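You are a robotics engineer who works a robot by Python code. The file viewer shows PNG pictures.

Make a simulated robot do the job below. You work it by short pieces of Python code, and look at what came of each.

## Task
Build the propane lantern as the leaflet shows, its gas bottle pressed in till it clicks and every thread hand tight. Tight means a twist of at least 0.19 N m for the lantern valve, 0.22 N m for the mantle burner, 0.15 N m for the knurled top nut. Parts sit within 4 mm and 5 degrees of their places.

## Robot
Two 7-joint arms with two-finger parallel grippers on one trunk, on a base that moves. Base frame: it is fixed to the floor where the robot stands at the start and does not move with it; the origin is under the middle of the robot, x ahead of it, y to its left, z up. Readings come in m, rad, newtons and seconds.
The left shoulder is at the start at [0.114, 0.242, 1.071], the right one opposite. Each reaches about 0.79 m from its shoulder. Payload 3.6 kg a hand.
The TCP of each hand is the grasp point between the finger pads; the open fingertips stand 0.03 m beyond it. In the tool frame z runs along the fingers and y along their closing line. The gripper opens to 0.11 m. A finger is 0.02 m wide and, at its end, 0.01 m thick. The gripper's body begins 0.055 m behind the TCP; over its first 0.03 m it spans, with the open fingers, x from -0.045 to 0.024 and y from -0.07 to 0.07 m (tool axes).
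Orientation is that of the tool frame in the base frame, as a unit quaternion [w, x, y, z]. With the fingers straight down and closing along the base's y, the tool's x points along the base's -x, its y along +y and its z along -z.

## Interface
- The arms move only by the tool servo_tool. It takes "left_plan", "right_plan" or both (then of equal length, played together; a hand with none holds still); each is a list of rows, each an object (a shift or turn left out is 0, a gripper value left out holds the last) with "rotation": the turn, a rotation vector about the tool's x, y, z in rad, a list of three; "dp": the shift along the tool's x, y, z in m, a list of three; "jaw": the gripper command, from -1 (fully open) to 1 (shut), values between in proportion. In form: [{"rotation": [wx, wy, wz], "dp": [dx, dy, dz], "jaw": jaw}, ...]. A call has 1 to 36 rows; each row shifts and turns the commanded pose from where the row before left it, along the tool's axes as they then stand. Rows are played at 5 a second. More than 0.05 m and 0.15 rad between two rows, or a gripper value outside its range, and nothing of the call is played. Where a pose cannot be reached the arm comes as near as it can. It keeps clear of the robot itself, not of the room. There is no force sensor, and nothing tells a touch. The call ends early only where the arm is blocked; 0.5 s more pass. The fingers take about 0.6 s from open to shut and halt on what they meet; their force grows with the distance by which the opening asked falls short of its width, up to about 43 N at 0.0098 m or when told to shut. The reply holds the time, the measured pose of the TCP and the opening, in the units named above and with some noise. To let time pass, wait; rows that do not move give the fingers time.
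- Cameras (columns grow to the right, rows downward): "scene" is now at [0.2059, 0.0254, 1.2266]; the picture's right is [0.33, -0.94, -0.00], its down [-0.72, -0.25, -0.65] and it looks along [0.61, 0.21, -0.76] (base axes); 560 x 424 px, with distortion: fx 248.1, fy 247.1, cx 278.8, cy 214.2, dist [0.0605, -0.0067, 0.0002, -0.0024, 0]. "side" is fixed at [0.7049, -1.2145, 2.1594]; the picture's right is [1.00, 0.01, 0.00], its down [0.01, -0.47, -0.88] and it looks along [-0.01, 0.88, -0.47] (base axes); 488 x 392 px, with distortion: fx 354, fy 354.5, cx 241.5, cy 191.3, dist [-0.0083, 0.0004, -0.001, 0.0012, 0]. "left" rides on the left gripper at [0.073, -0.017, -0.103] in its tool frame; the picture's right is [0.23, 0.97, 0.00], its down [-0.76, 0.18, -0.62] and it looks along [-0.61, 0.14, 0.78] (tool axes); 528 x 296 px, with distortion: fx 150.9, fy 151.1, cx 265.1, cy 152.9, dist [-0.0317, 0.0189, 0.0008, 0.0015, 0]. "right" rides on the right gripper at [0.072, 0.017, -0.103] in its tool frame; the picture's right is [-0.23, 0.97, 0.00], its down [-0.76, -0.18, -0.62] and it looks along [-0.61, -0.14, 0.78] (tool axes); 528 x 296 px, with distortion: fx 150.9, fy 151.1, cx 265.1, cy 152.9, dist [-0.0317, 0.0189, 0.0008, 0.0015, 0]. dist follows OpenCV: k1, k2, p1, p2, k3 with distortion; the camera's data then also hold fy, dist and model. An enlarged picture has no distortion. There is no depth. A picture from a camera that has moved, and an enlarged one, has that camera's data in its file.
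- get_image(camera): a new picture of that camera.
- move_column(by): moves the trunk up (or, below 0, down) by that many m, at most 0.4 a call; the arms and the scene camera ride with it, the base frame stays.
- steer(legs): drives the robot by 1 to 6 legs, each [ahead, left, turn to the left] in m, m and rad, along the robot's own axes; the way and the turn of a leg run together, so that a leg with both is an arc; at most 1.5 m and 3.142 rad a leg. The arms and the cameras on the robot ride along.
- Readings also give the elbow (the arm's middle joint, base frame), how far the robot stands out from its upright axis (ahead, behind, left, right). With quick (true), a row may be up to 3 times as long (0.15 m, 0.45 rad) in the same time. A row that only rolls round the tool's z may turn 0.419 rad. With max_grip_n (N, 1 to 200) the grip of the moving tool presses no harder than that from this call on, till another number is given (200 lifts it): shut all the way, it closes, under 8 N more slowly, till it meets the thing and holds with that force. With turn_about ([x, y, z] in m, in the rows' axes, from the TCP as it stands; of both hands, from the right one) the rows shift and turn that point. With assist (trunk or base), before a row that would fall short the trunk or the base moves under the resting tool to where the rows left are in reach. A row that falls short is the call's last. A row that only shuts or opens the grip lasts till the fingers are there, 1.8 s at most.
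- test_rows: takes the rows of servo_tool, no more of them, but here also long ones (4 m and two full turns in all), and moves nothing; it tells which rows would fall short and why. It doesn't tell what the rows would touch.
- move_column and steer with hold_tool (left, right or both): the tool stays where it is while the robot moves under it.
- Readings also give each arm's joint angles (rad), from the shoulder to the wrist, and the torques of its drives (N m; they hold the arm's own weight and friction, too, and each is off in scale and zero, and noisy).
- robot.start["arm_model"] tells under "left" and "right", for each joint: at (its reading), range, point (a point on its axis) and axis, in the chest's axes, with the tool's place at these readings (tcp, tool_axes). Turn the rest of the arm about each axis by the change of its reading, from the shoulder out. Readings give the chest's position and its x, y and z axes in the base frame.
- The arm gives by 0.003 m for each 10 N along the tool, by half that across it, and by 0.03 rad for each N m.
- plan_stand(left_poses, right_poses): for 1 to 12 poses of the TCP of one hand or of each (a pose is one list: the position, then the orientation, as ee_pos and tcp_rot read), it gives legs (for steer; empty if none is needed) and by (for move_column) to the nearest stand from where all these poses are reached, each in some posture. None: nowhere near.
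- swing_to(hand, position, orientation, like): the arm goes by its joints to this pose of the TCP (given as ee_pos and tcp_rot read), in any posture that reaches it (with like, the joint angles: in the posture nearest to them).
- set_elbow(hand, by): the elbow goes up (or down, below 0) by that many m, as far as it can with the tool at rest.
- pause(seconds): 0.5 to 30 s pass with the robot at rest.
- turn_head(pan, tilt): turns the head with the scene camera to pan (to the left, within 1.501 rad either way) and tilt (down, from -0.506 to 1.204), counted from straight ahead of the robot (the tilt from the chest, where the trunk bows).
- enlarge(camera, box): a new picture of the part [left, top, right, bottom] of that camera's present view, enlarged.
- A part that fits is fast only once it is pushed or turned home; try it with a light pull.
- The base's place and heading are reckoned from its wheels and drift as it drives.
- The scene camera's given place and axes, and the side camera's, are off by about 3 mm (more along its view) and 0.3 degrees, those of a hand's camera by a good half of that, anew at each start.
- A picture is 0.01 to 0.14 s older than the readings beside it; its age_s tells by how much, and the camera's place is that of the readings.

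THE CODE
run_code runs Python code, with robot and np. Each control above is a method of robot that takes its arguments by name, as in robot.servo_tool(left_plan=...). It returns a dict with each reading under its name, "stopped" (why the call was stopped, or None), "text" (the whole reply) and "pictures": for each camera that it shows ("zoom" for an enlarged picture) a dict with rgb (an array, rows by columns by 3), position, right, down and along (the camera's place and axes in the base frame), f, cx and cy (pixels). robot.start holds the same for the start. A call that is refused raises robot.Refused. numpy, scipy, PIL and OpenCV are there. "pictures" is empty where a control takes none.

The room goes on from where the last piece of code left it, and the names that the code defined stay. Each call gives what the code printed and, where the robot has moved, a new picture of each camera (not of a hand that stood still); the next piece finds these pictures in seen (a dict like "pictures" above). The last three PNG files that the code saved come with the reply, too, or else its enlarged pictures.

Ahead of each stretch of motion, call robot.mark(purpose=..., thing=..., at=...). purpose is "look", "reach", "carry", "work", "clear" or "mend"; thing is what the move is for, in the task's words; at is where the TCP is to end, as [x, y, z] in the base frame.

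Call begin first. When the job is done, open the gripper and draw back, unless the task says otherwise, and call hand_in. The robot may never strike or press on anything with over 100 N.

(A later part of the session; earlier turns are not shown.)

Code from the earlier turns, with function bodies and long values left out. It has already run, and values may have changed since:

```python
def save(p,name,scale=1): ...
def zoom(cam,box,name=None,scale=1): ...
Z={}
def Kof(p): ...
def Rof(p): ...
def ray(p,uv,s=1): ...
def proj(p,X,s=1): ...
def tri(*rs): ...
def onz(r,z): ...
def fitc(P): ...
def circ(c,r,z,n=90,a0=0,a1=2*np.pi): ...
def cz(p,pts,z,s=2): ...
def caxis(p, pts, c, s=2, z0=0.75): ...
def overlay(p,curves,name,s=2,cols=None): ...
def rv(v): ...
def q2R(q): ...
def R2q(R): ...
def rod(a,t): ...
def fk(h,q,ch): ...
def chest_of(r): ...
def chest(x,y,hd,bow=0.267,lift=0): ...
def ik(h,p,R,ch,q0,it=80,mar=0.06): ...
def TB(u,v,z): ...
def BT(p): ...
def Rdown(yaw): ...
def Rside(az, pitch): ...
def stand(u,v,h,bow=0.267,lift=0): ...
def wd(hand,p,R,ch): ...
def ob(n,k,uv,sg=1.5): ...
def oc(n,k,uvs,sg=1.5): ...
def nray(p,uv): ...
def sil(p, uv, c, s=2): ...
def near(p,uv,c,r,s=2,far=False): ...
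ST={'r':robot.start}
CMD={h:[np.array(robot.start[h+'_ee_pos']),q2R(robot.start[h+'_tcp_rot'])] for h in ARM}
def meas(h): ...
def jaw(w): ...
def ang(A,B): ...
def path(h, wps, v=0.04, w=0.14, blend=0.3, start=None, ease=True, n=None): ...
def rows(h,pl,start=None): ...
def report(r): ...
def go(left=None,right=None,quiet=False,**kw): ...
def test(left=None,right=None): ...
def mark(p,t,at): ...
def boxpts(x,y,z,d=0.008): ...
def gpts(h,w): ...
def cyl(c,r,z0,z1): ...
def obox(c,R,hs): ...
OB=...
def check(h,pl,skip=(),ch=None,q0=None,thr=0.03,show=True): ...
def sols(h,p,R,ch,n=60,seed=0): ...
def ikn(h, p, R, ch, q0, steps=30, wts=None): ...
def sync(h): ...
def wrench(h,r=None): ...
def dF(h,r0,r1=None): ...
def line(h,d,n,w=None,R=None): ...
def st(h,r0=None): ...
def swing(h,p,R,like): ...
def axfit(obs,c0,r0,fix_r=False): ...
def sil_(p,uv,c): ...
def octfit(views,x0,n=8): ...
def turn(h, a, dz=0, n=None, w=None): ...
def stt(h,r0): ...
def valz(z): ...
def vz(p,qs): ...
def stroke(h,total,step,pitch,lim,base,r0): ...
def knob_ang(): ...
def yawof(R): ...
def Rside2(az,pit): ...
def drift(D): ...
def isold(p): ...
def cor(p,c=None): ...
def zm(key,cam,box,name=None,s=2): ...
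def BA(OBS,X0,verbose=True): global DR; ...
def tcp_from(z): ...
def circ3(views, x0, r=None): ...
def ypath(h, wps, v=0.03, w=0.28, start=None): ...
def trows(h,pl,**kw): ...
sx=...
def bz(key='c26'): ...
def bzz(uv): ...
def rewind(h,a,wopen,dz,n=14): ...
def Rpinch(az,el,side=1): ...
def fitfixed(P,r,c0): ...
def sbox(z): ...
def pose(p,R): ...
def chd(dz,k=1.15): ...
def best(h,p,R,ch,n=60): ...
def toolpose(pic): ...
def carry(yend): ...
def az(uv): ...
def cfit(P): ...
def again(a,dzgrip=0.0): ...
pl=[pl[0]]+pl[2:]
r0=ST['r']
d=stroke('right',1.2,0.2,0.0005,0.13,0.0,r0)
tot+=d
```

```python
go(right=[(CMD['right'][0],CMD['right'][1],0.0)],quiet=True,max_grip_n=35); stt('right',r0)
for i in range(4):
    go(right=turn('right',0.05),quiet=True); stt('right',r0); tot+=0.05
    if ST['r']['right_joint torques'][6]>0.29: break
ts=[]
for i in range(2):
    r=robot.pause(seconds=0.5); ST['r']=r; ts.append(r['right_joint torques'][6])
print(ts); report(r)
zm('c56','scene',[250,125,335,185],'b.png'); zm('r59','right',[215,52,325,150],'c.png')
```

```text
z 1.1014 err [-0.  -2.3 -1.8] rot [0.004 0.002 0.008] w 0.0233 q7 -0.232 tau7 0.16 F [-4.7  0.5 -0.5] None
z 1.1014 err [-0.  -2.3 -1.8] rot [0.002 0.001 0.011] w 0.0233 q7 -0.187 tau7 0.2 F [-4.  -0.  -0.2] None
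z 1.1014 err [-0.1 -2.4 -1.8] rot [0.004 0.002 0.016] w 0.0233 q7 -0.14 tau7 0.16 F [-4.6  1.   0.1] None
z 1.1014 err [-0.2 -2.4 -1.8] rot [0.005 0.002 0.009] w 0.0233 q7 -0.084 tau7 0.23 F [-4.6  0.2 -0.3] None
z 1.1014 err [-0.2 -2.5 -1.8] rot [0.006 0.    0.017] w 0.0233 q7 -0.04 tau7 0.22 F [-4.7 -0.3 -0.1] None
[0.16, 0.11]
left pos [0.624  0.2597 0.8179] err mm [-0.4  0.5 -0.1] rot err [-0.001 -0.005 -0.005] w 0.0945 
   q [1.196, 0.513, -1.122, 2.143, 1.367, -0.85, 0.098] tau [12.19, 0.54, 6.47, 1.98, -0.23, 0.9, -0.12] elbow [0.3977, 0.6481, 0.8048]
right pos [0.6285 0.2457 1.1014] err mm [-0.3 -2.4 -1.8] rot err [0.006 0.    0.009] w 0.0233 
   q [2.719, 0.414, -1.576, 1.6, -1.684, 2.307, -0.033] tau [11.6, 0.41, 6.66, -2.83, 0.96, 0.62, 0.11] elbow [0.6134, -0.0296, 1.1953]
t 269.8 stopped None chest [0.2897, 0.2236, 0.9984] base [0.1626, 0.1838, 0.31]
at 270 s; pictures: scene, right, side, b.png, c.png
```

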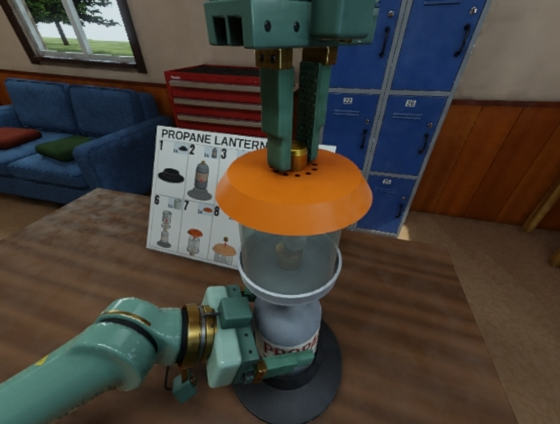

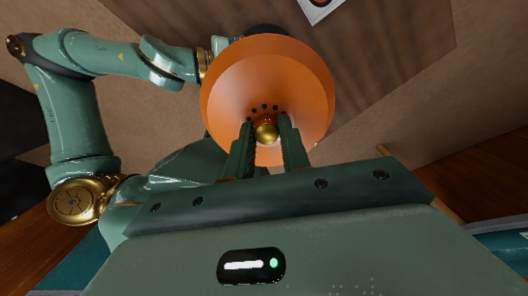

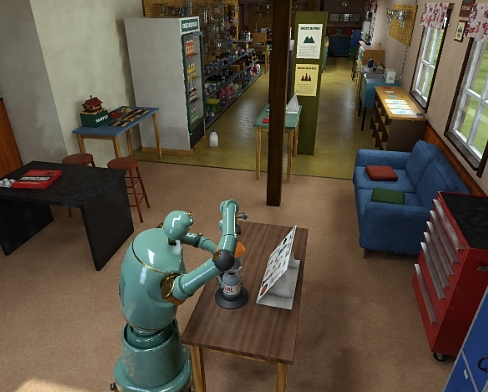

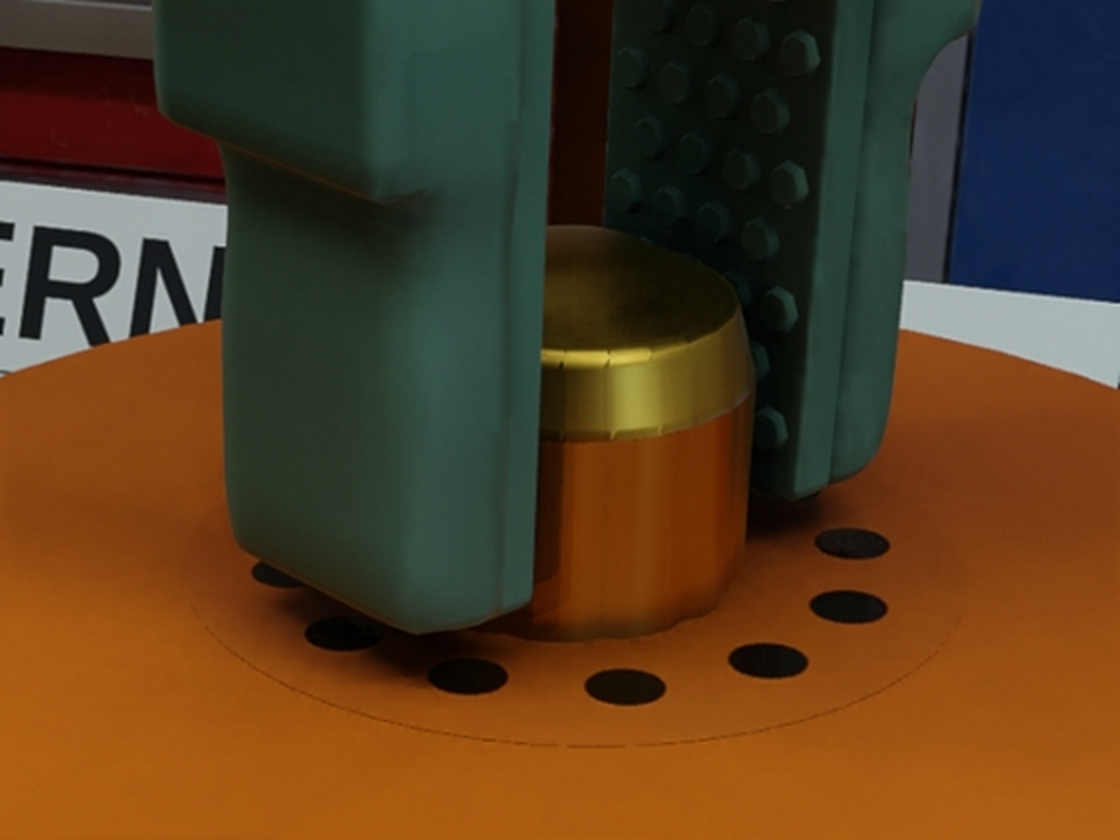

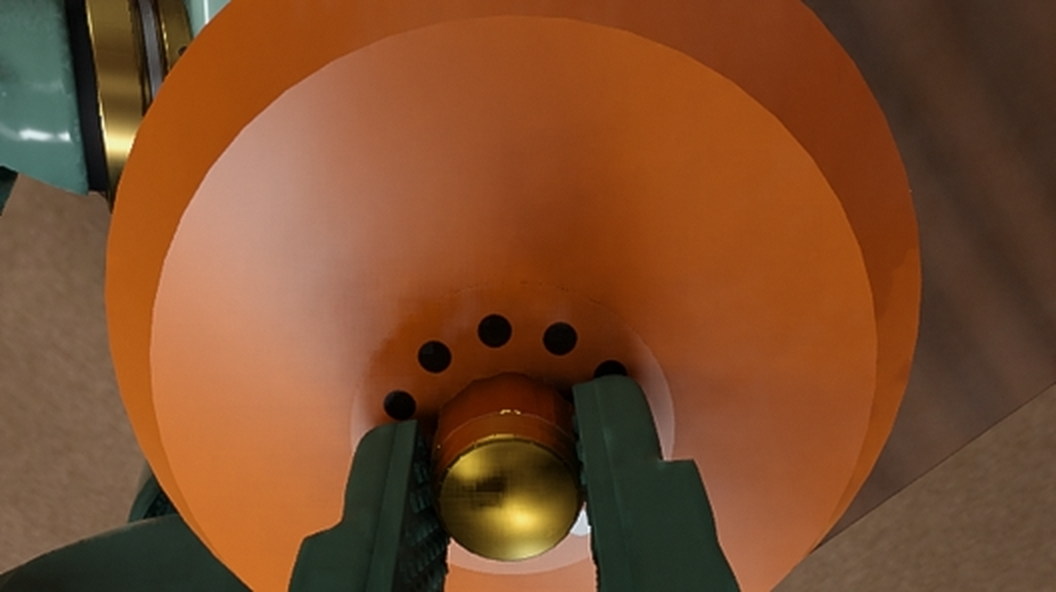

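```python
hist=[]
for i in range(5):
    go(right=turn('right',0.08),quiet=True); stt('right',r0); tot+=0.08
    hist.append(ST['r']['right_joint torques'][6])
    if hist[-1]>0.33 or (len(hist)>1 and np.mean(hist[-2:])>0.28): break
ts=[]
for i in range(2):
    r=robot.pause(seconds=0.5); ST['r']=r; ts.append(r['right_joint torques'][6])
print(ts,tot); report(r)
zm('c57','scene',[250,125,335,185],'b.png'); zm('r60','right',[215,52,325,150],'c.png'); zm('c58','scene',[215,200,365,400],'a.png')
```

```text
z 1.1030 err [ 0.7 -2.2 -0.2] rot [ 0.003 -0.001  0.018] w 0.0232 q7 0.042 tau7 0.23 F [-4.5  0.5  1. ] None
z 1.1031 err [ 0.4 -2.4 -0.1] rot [ 0.004 -0.005  0.02 ] w 0.0233 q7 0.12 tau7 0.33 F [-3.8  0.5  1.1] None
z 1.1031 err [ 0.4 -2.4 -0.1] rot [ 0.002 -0.001  0.016] w 0.024 q7 0.199 tau7 0.35 F [-1.9  0.2 -2.2] None
[0.25, 0.18] 25.689999999999998
left pos [0.6241 0.2598 0.8179] err mm [-0.3  0.6 -0.1] rot err [ 0.001 -0.004 -0.007] w 0.0945 
   q [1.197, 0.513, -1.122, 2.142, 1.37, -0.85, 0.094] tau [12.07, 0.08, 6.5, 2.34, -0.25, 0.91, -0.14] elbow [0.3977, 0.6481, 0.8048]
right pos [0.6292 0.2457 1.1031] err mm [ 0.4 -2.4 -0.1] rot err [ 0.004 -0.001  0.01 ] w 0.024 
   q [2.714, 0.414, -1.571, 1.6, -1.693, 2.316, 0.206] tau [11.03, 0.53, 5.21, -2.91, 0.57, 0.35, 0.18] elbow [0.6142, -0.027, 1.1954]
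t 272.5 stopped None chest [0.2894, 0.2236, 0.9985] base [0.1626, 0.1838, 0.31]
at 272 s; pictures: scene, right, side, b.png, c.png, a.png
```

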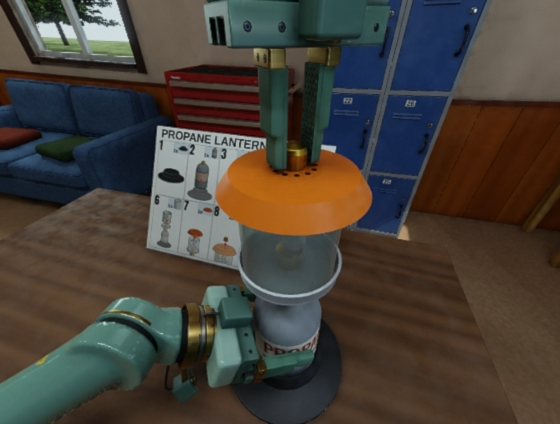

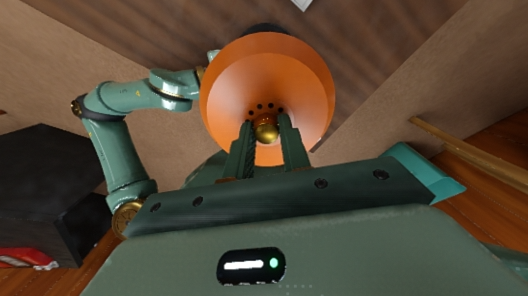

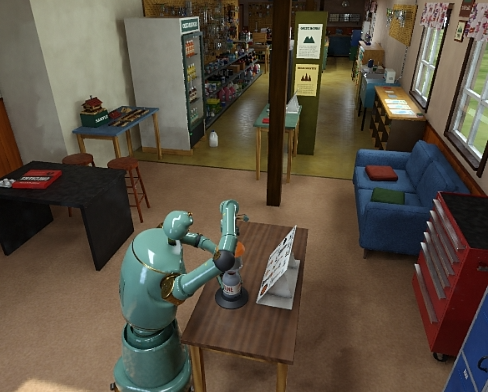

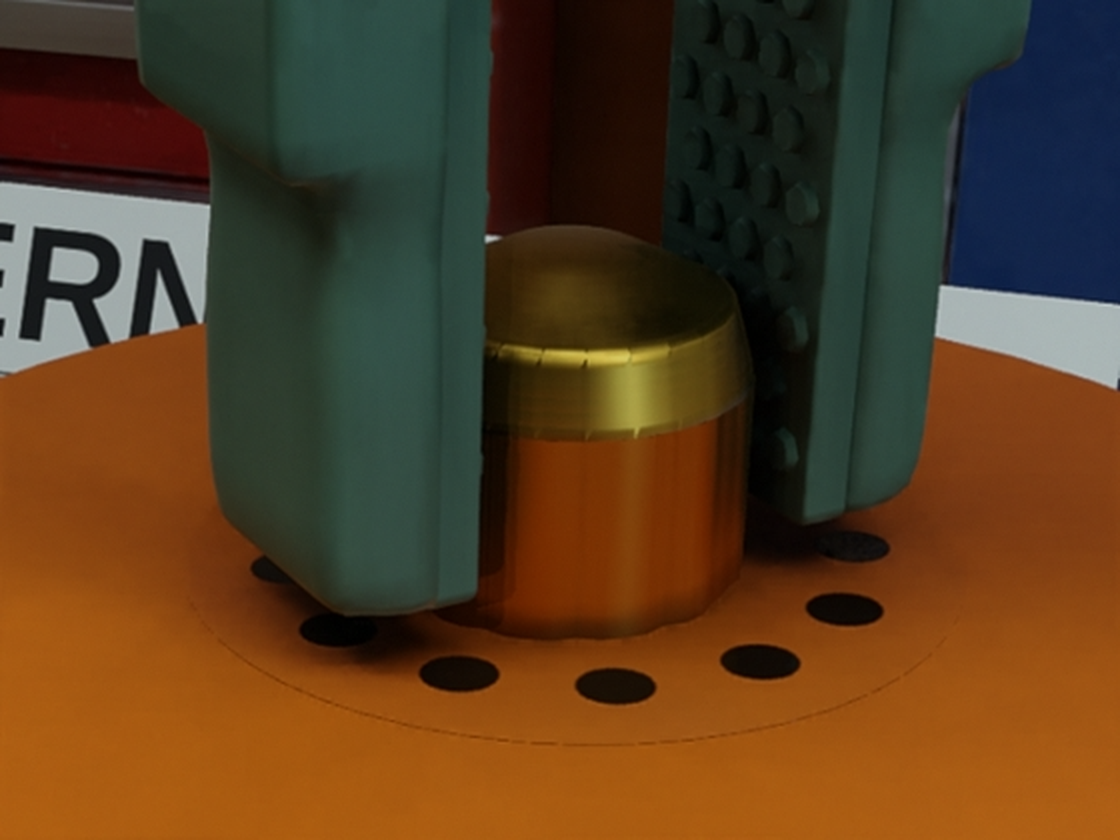

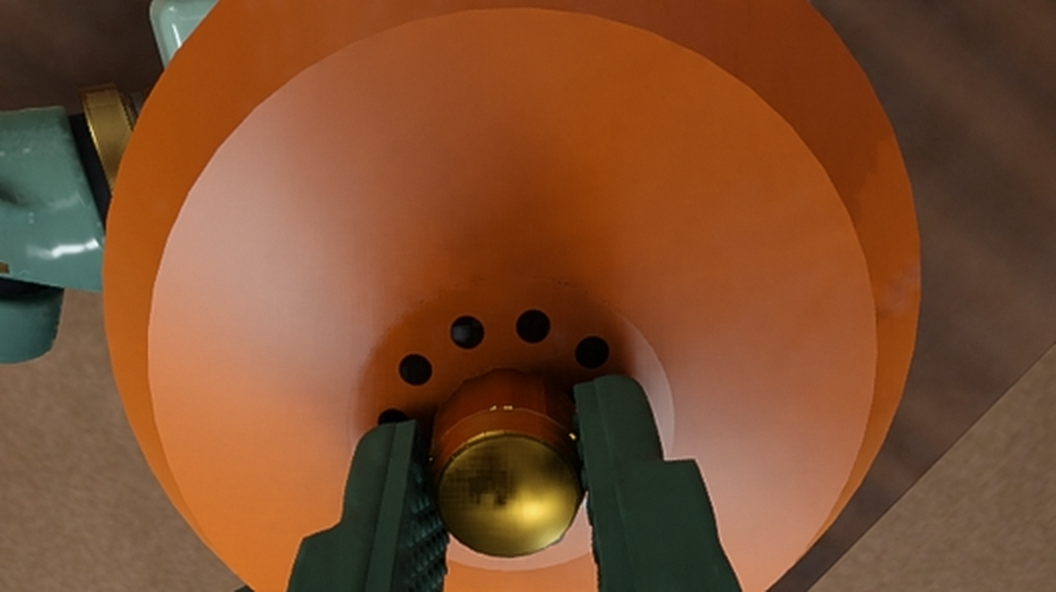

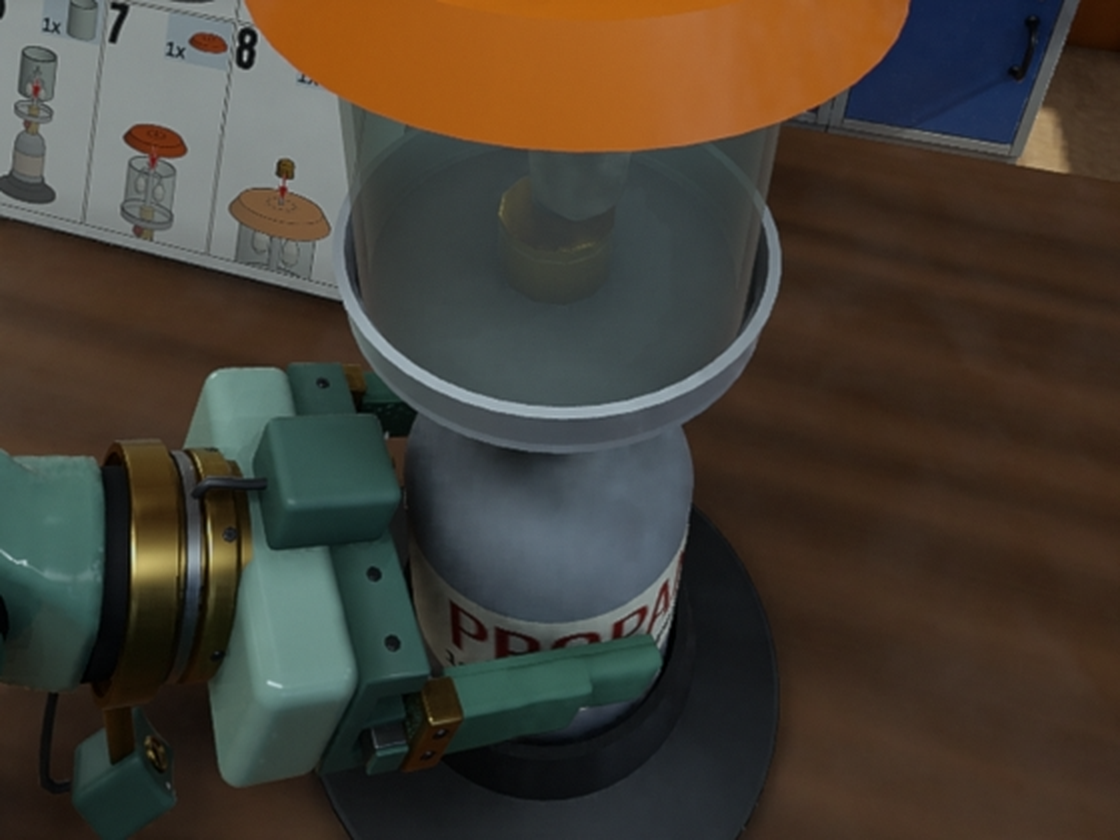

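```python
OB['nut']=cyl(sx,0.013,1.067,1.092)
pR,RR_=CMD['right']; pL,RL_=CMD['left']; print(yawof(RR_))
openR=[(pR,RR_,0.036),(pR+[0,0,0.002],RR_,0.05)]
plR=openR+path('right',[(pR+[0,-0.004,0.035],RR_,0.06,0.7),(pR+[-0.01,-0.10,0.04],RR_,0.08),(pR+[-0.02,-0.22,0.0],RR_,0.09)],v=0.03,start=openR[-1])
openL=[(pL,RL_,0.103),(pL,RL_,0.11)]
plL=openL+path('left',[(pL-RL_[:,2]*0.07,RL_,0.11,0.7),(pL-RL_[:,2]*0.16+[0,0.01,0.0],RL_,0.11)],v=0.022,start=openL[-1])
check('right',plR[3:],thr=0.03); check('left',plL[3:],thr=0.02); test(left=plL,right=plR)
```

```text
-149.3449151088399
right 11 rows; ik err 0.0053 q end [ 2.91  1.05 -1.61  1.97 -1.99  2.8  -0.33] elbow [ 0.5591 -0.212   1.1354] 
  near: {('fing', 'cap'): (0.028, 0), ('fing', 'burnerstud'): (0.0286, 0), ('fing', 'nut'): (0.015, 0)}
left 11 rows; ik err 0.0002 q end [ 1.2   1.07 -0.87  2.36  2.04 -0.82 -0.3 ] elbow [0.2796 0.7517 0.887 ] 
  near: {('fing', 'bottle'): (0.0067, 0), ('body', 'bottle'): (0.0152, 0)}
14 rows: every row is in reach
at 272 s; pictures: scene, side
```

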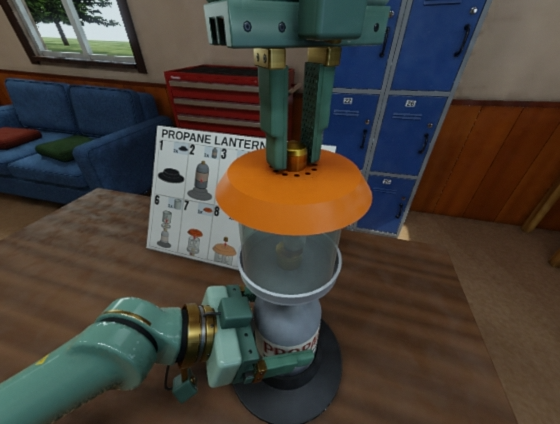

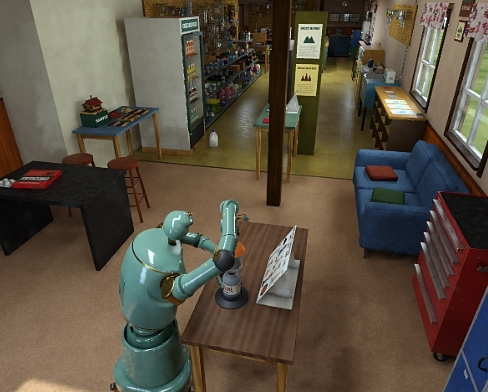

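```python
plR=openR+path('right',[(pR+[0,-0.004,0.033],RR_,0.06,0.7),(pR+[0.015,-0.10,0.03],RR_,0.085),(pR+[0.05,-0.21,-0.03],RR_,0.11)],v=0.03,start=openR[-1])
check('right',plR[3:],thr=0.03); test(left=plL,right=plR)
mark('clear','propane lantern',plR[-1][0])
r=go(left=plL,right=plR)
zm('c59','scene',[170,120,420,424],'a.png'); zm('l22','left',[170,0,360,200],'b.png'); zm('s18','side',[195,215,315,330],'c.png')
```

```text
right 11 rows; ik err 0.0002 q end [ 2.91  1.   -1.84  1.85 -1.93  2.54 -0.32] elbow [ 0.568  -0.1999  1.141 ] 
  near: {('fing', 'cap'): (0.0169, 6), ('fing', 'burnerstud'): (0.0262, 2), ('fing', 'nut'): (0.0131, 2)}
14 rows: every row is in reach
left pos [0.5636 0.4039 0.8763] err mm [-0.4 -0.8 -1.6] rot err [ 0.002 -0.     0.003] w 0.1099 
   q [1.182, 1.075, -0.883, 2.354, 2.026, -0.806, -0.314] tau [9.42, 4.31, 5.56, 1.21, 0.31, 0.7, -0.13] elbow [0.2772, 0.75, 0.8875]
right pos [0.6791 0.0375 1.0718] err mm [ 0.3 -0.6 -1.4] rot err [0.004 0.007 0.003] w 0.1082 
   q [2.85, 1.021, -1.791, 1.871, -1.958, 2.553, -0.328] tau [8.76, -4.81, 5.55, -2.66, 0.21, 0.19, -0.05] elbow [0.5714, -0.2017, 1.1334]
t 275.9 stopped None chest [0.2884, 0.2248, 1.0013] base [0.1626, 0.1838, 0.31]
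at 276 s; pictures: scene, right, left, side, a.png, b.png, c.png
```

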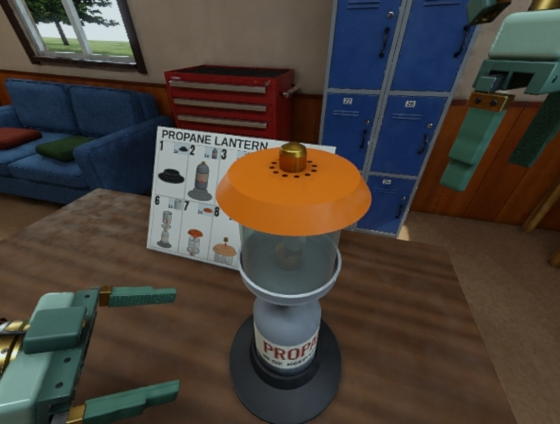

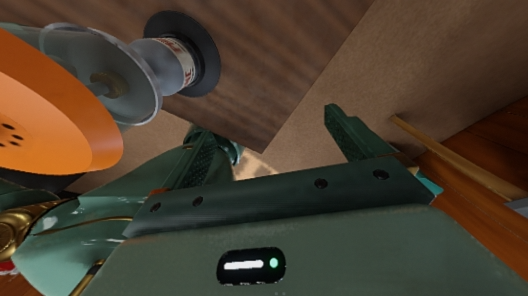

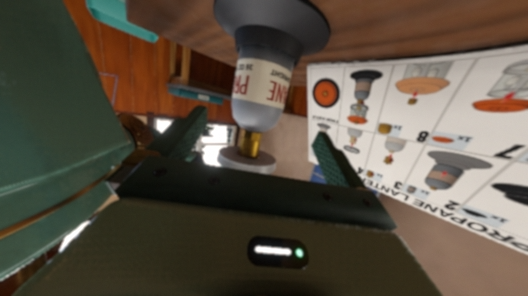

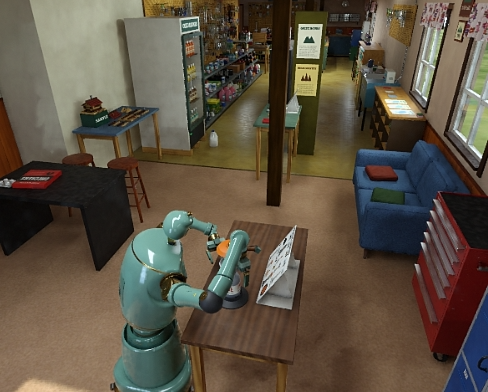

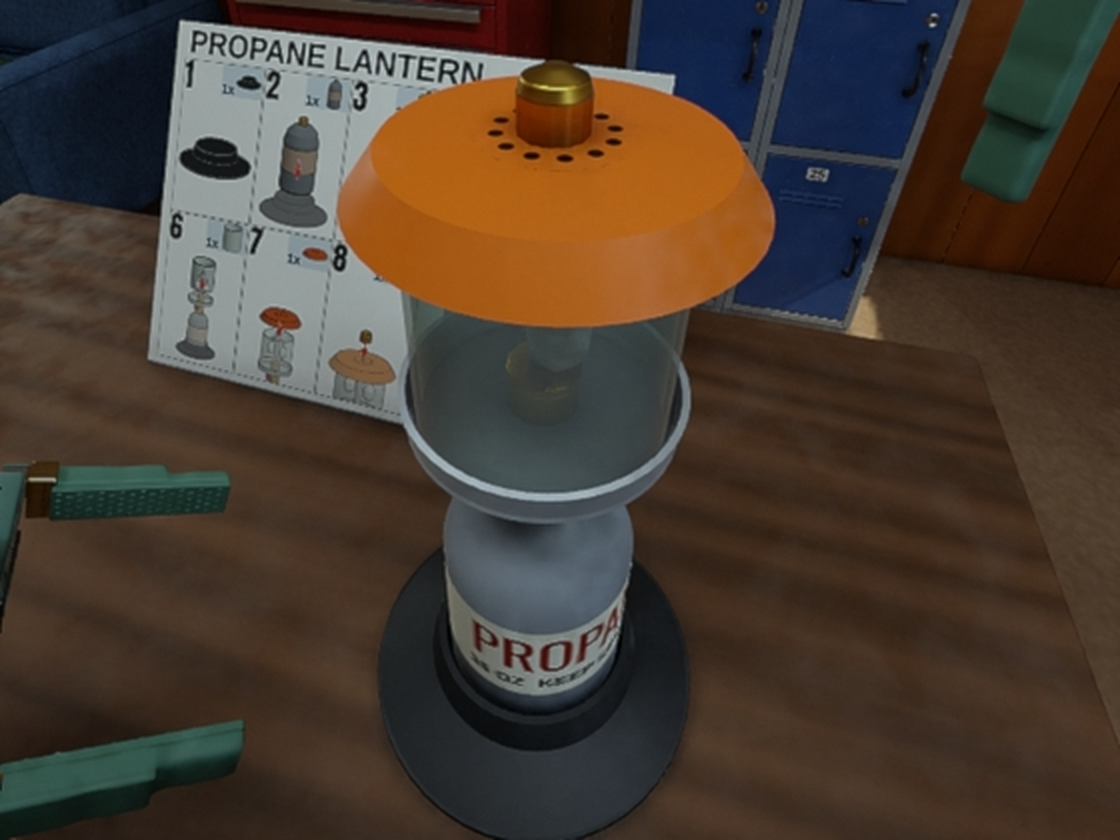

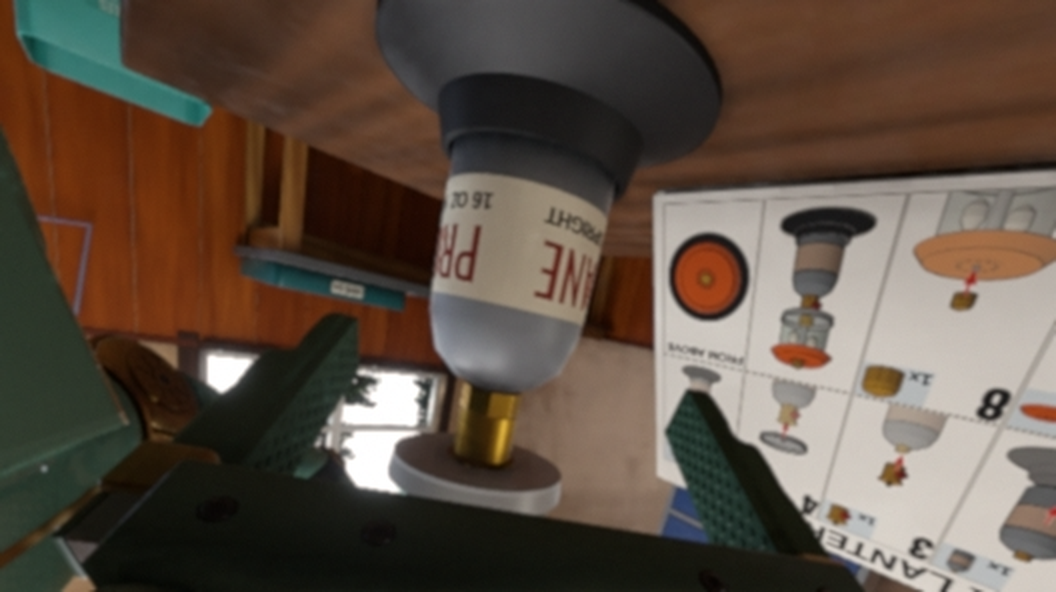

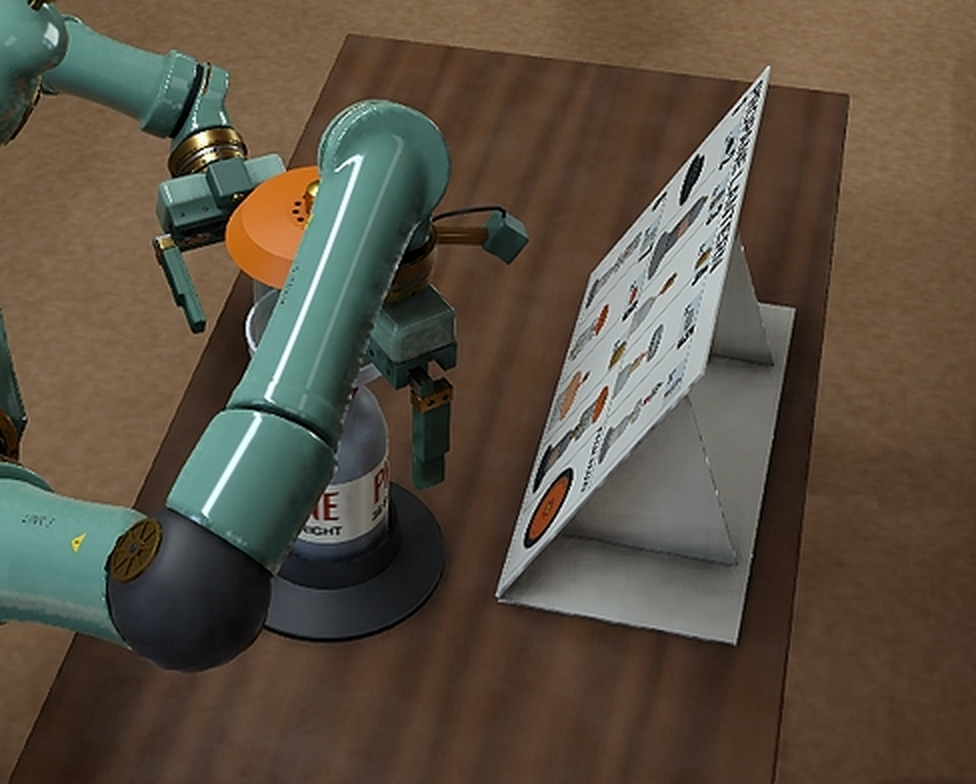

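```python
c=cor(Z['c59']); A=np.array([0.6302,0.2452])
cur=[circ(A,0.0735,1.0468,120),circ(A,0.012,1.0675,30),circ(A,0.058,0.957,100),circ(A,0.0535,1.0,60),circ(A,0.0482,0.83,60),circ(A,0.092,0.724,100)]
overlay(c,cur,'a.png')
z=zm('r61','right',[0,0,240,190]); overlay(cor(z),cur,'b.png')
```

```text
at 276 s; pictures: a.png, b.png
```

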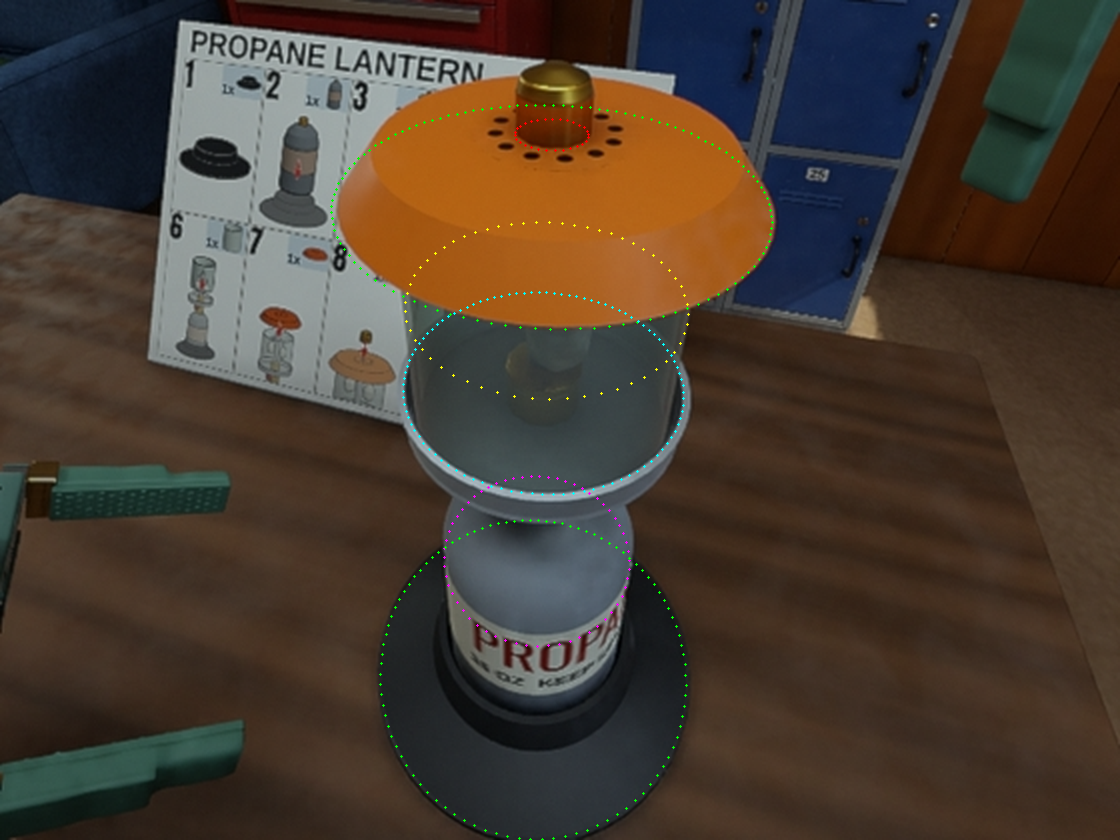

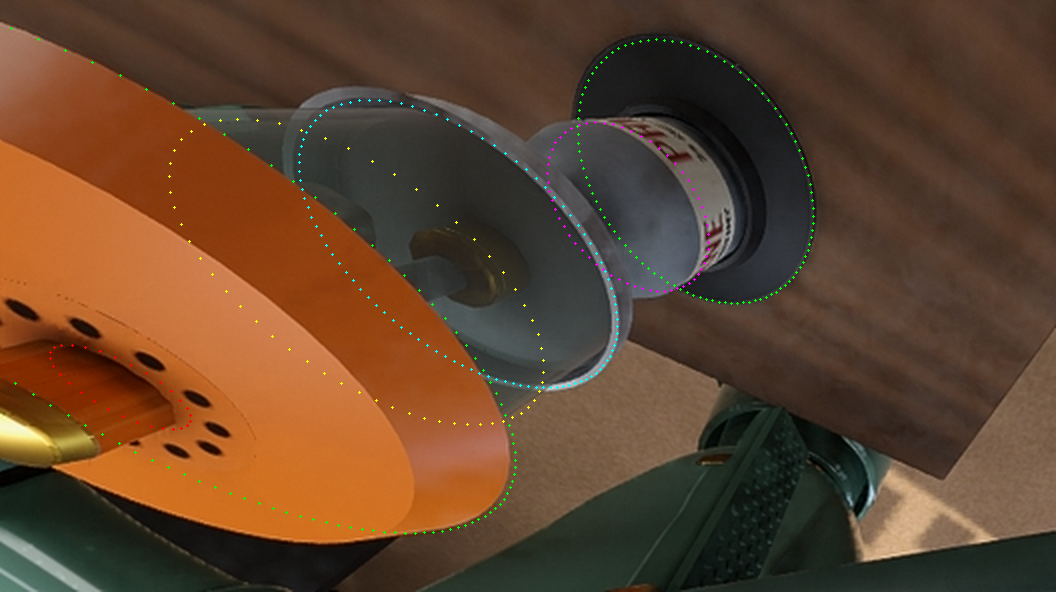

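Request:
hand_in()

```text
Handed in.
```

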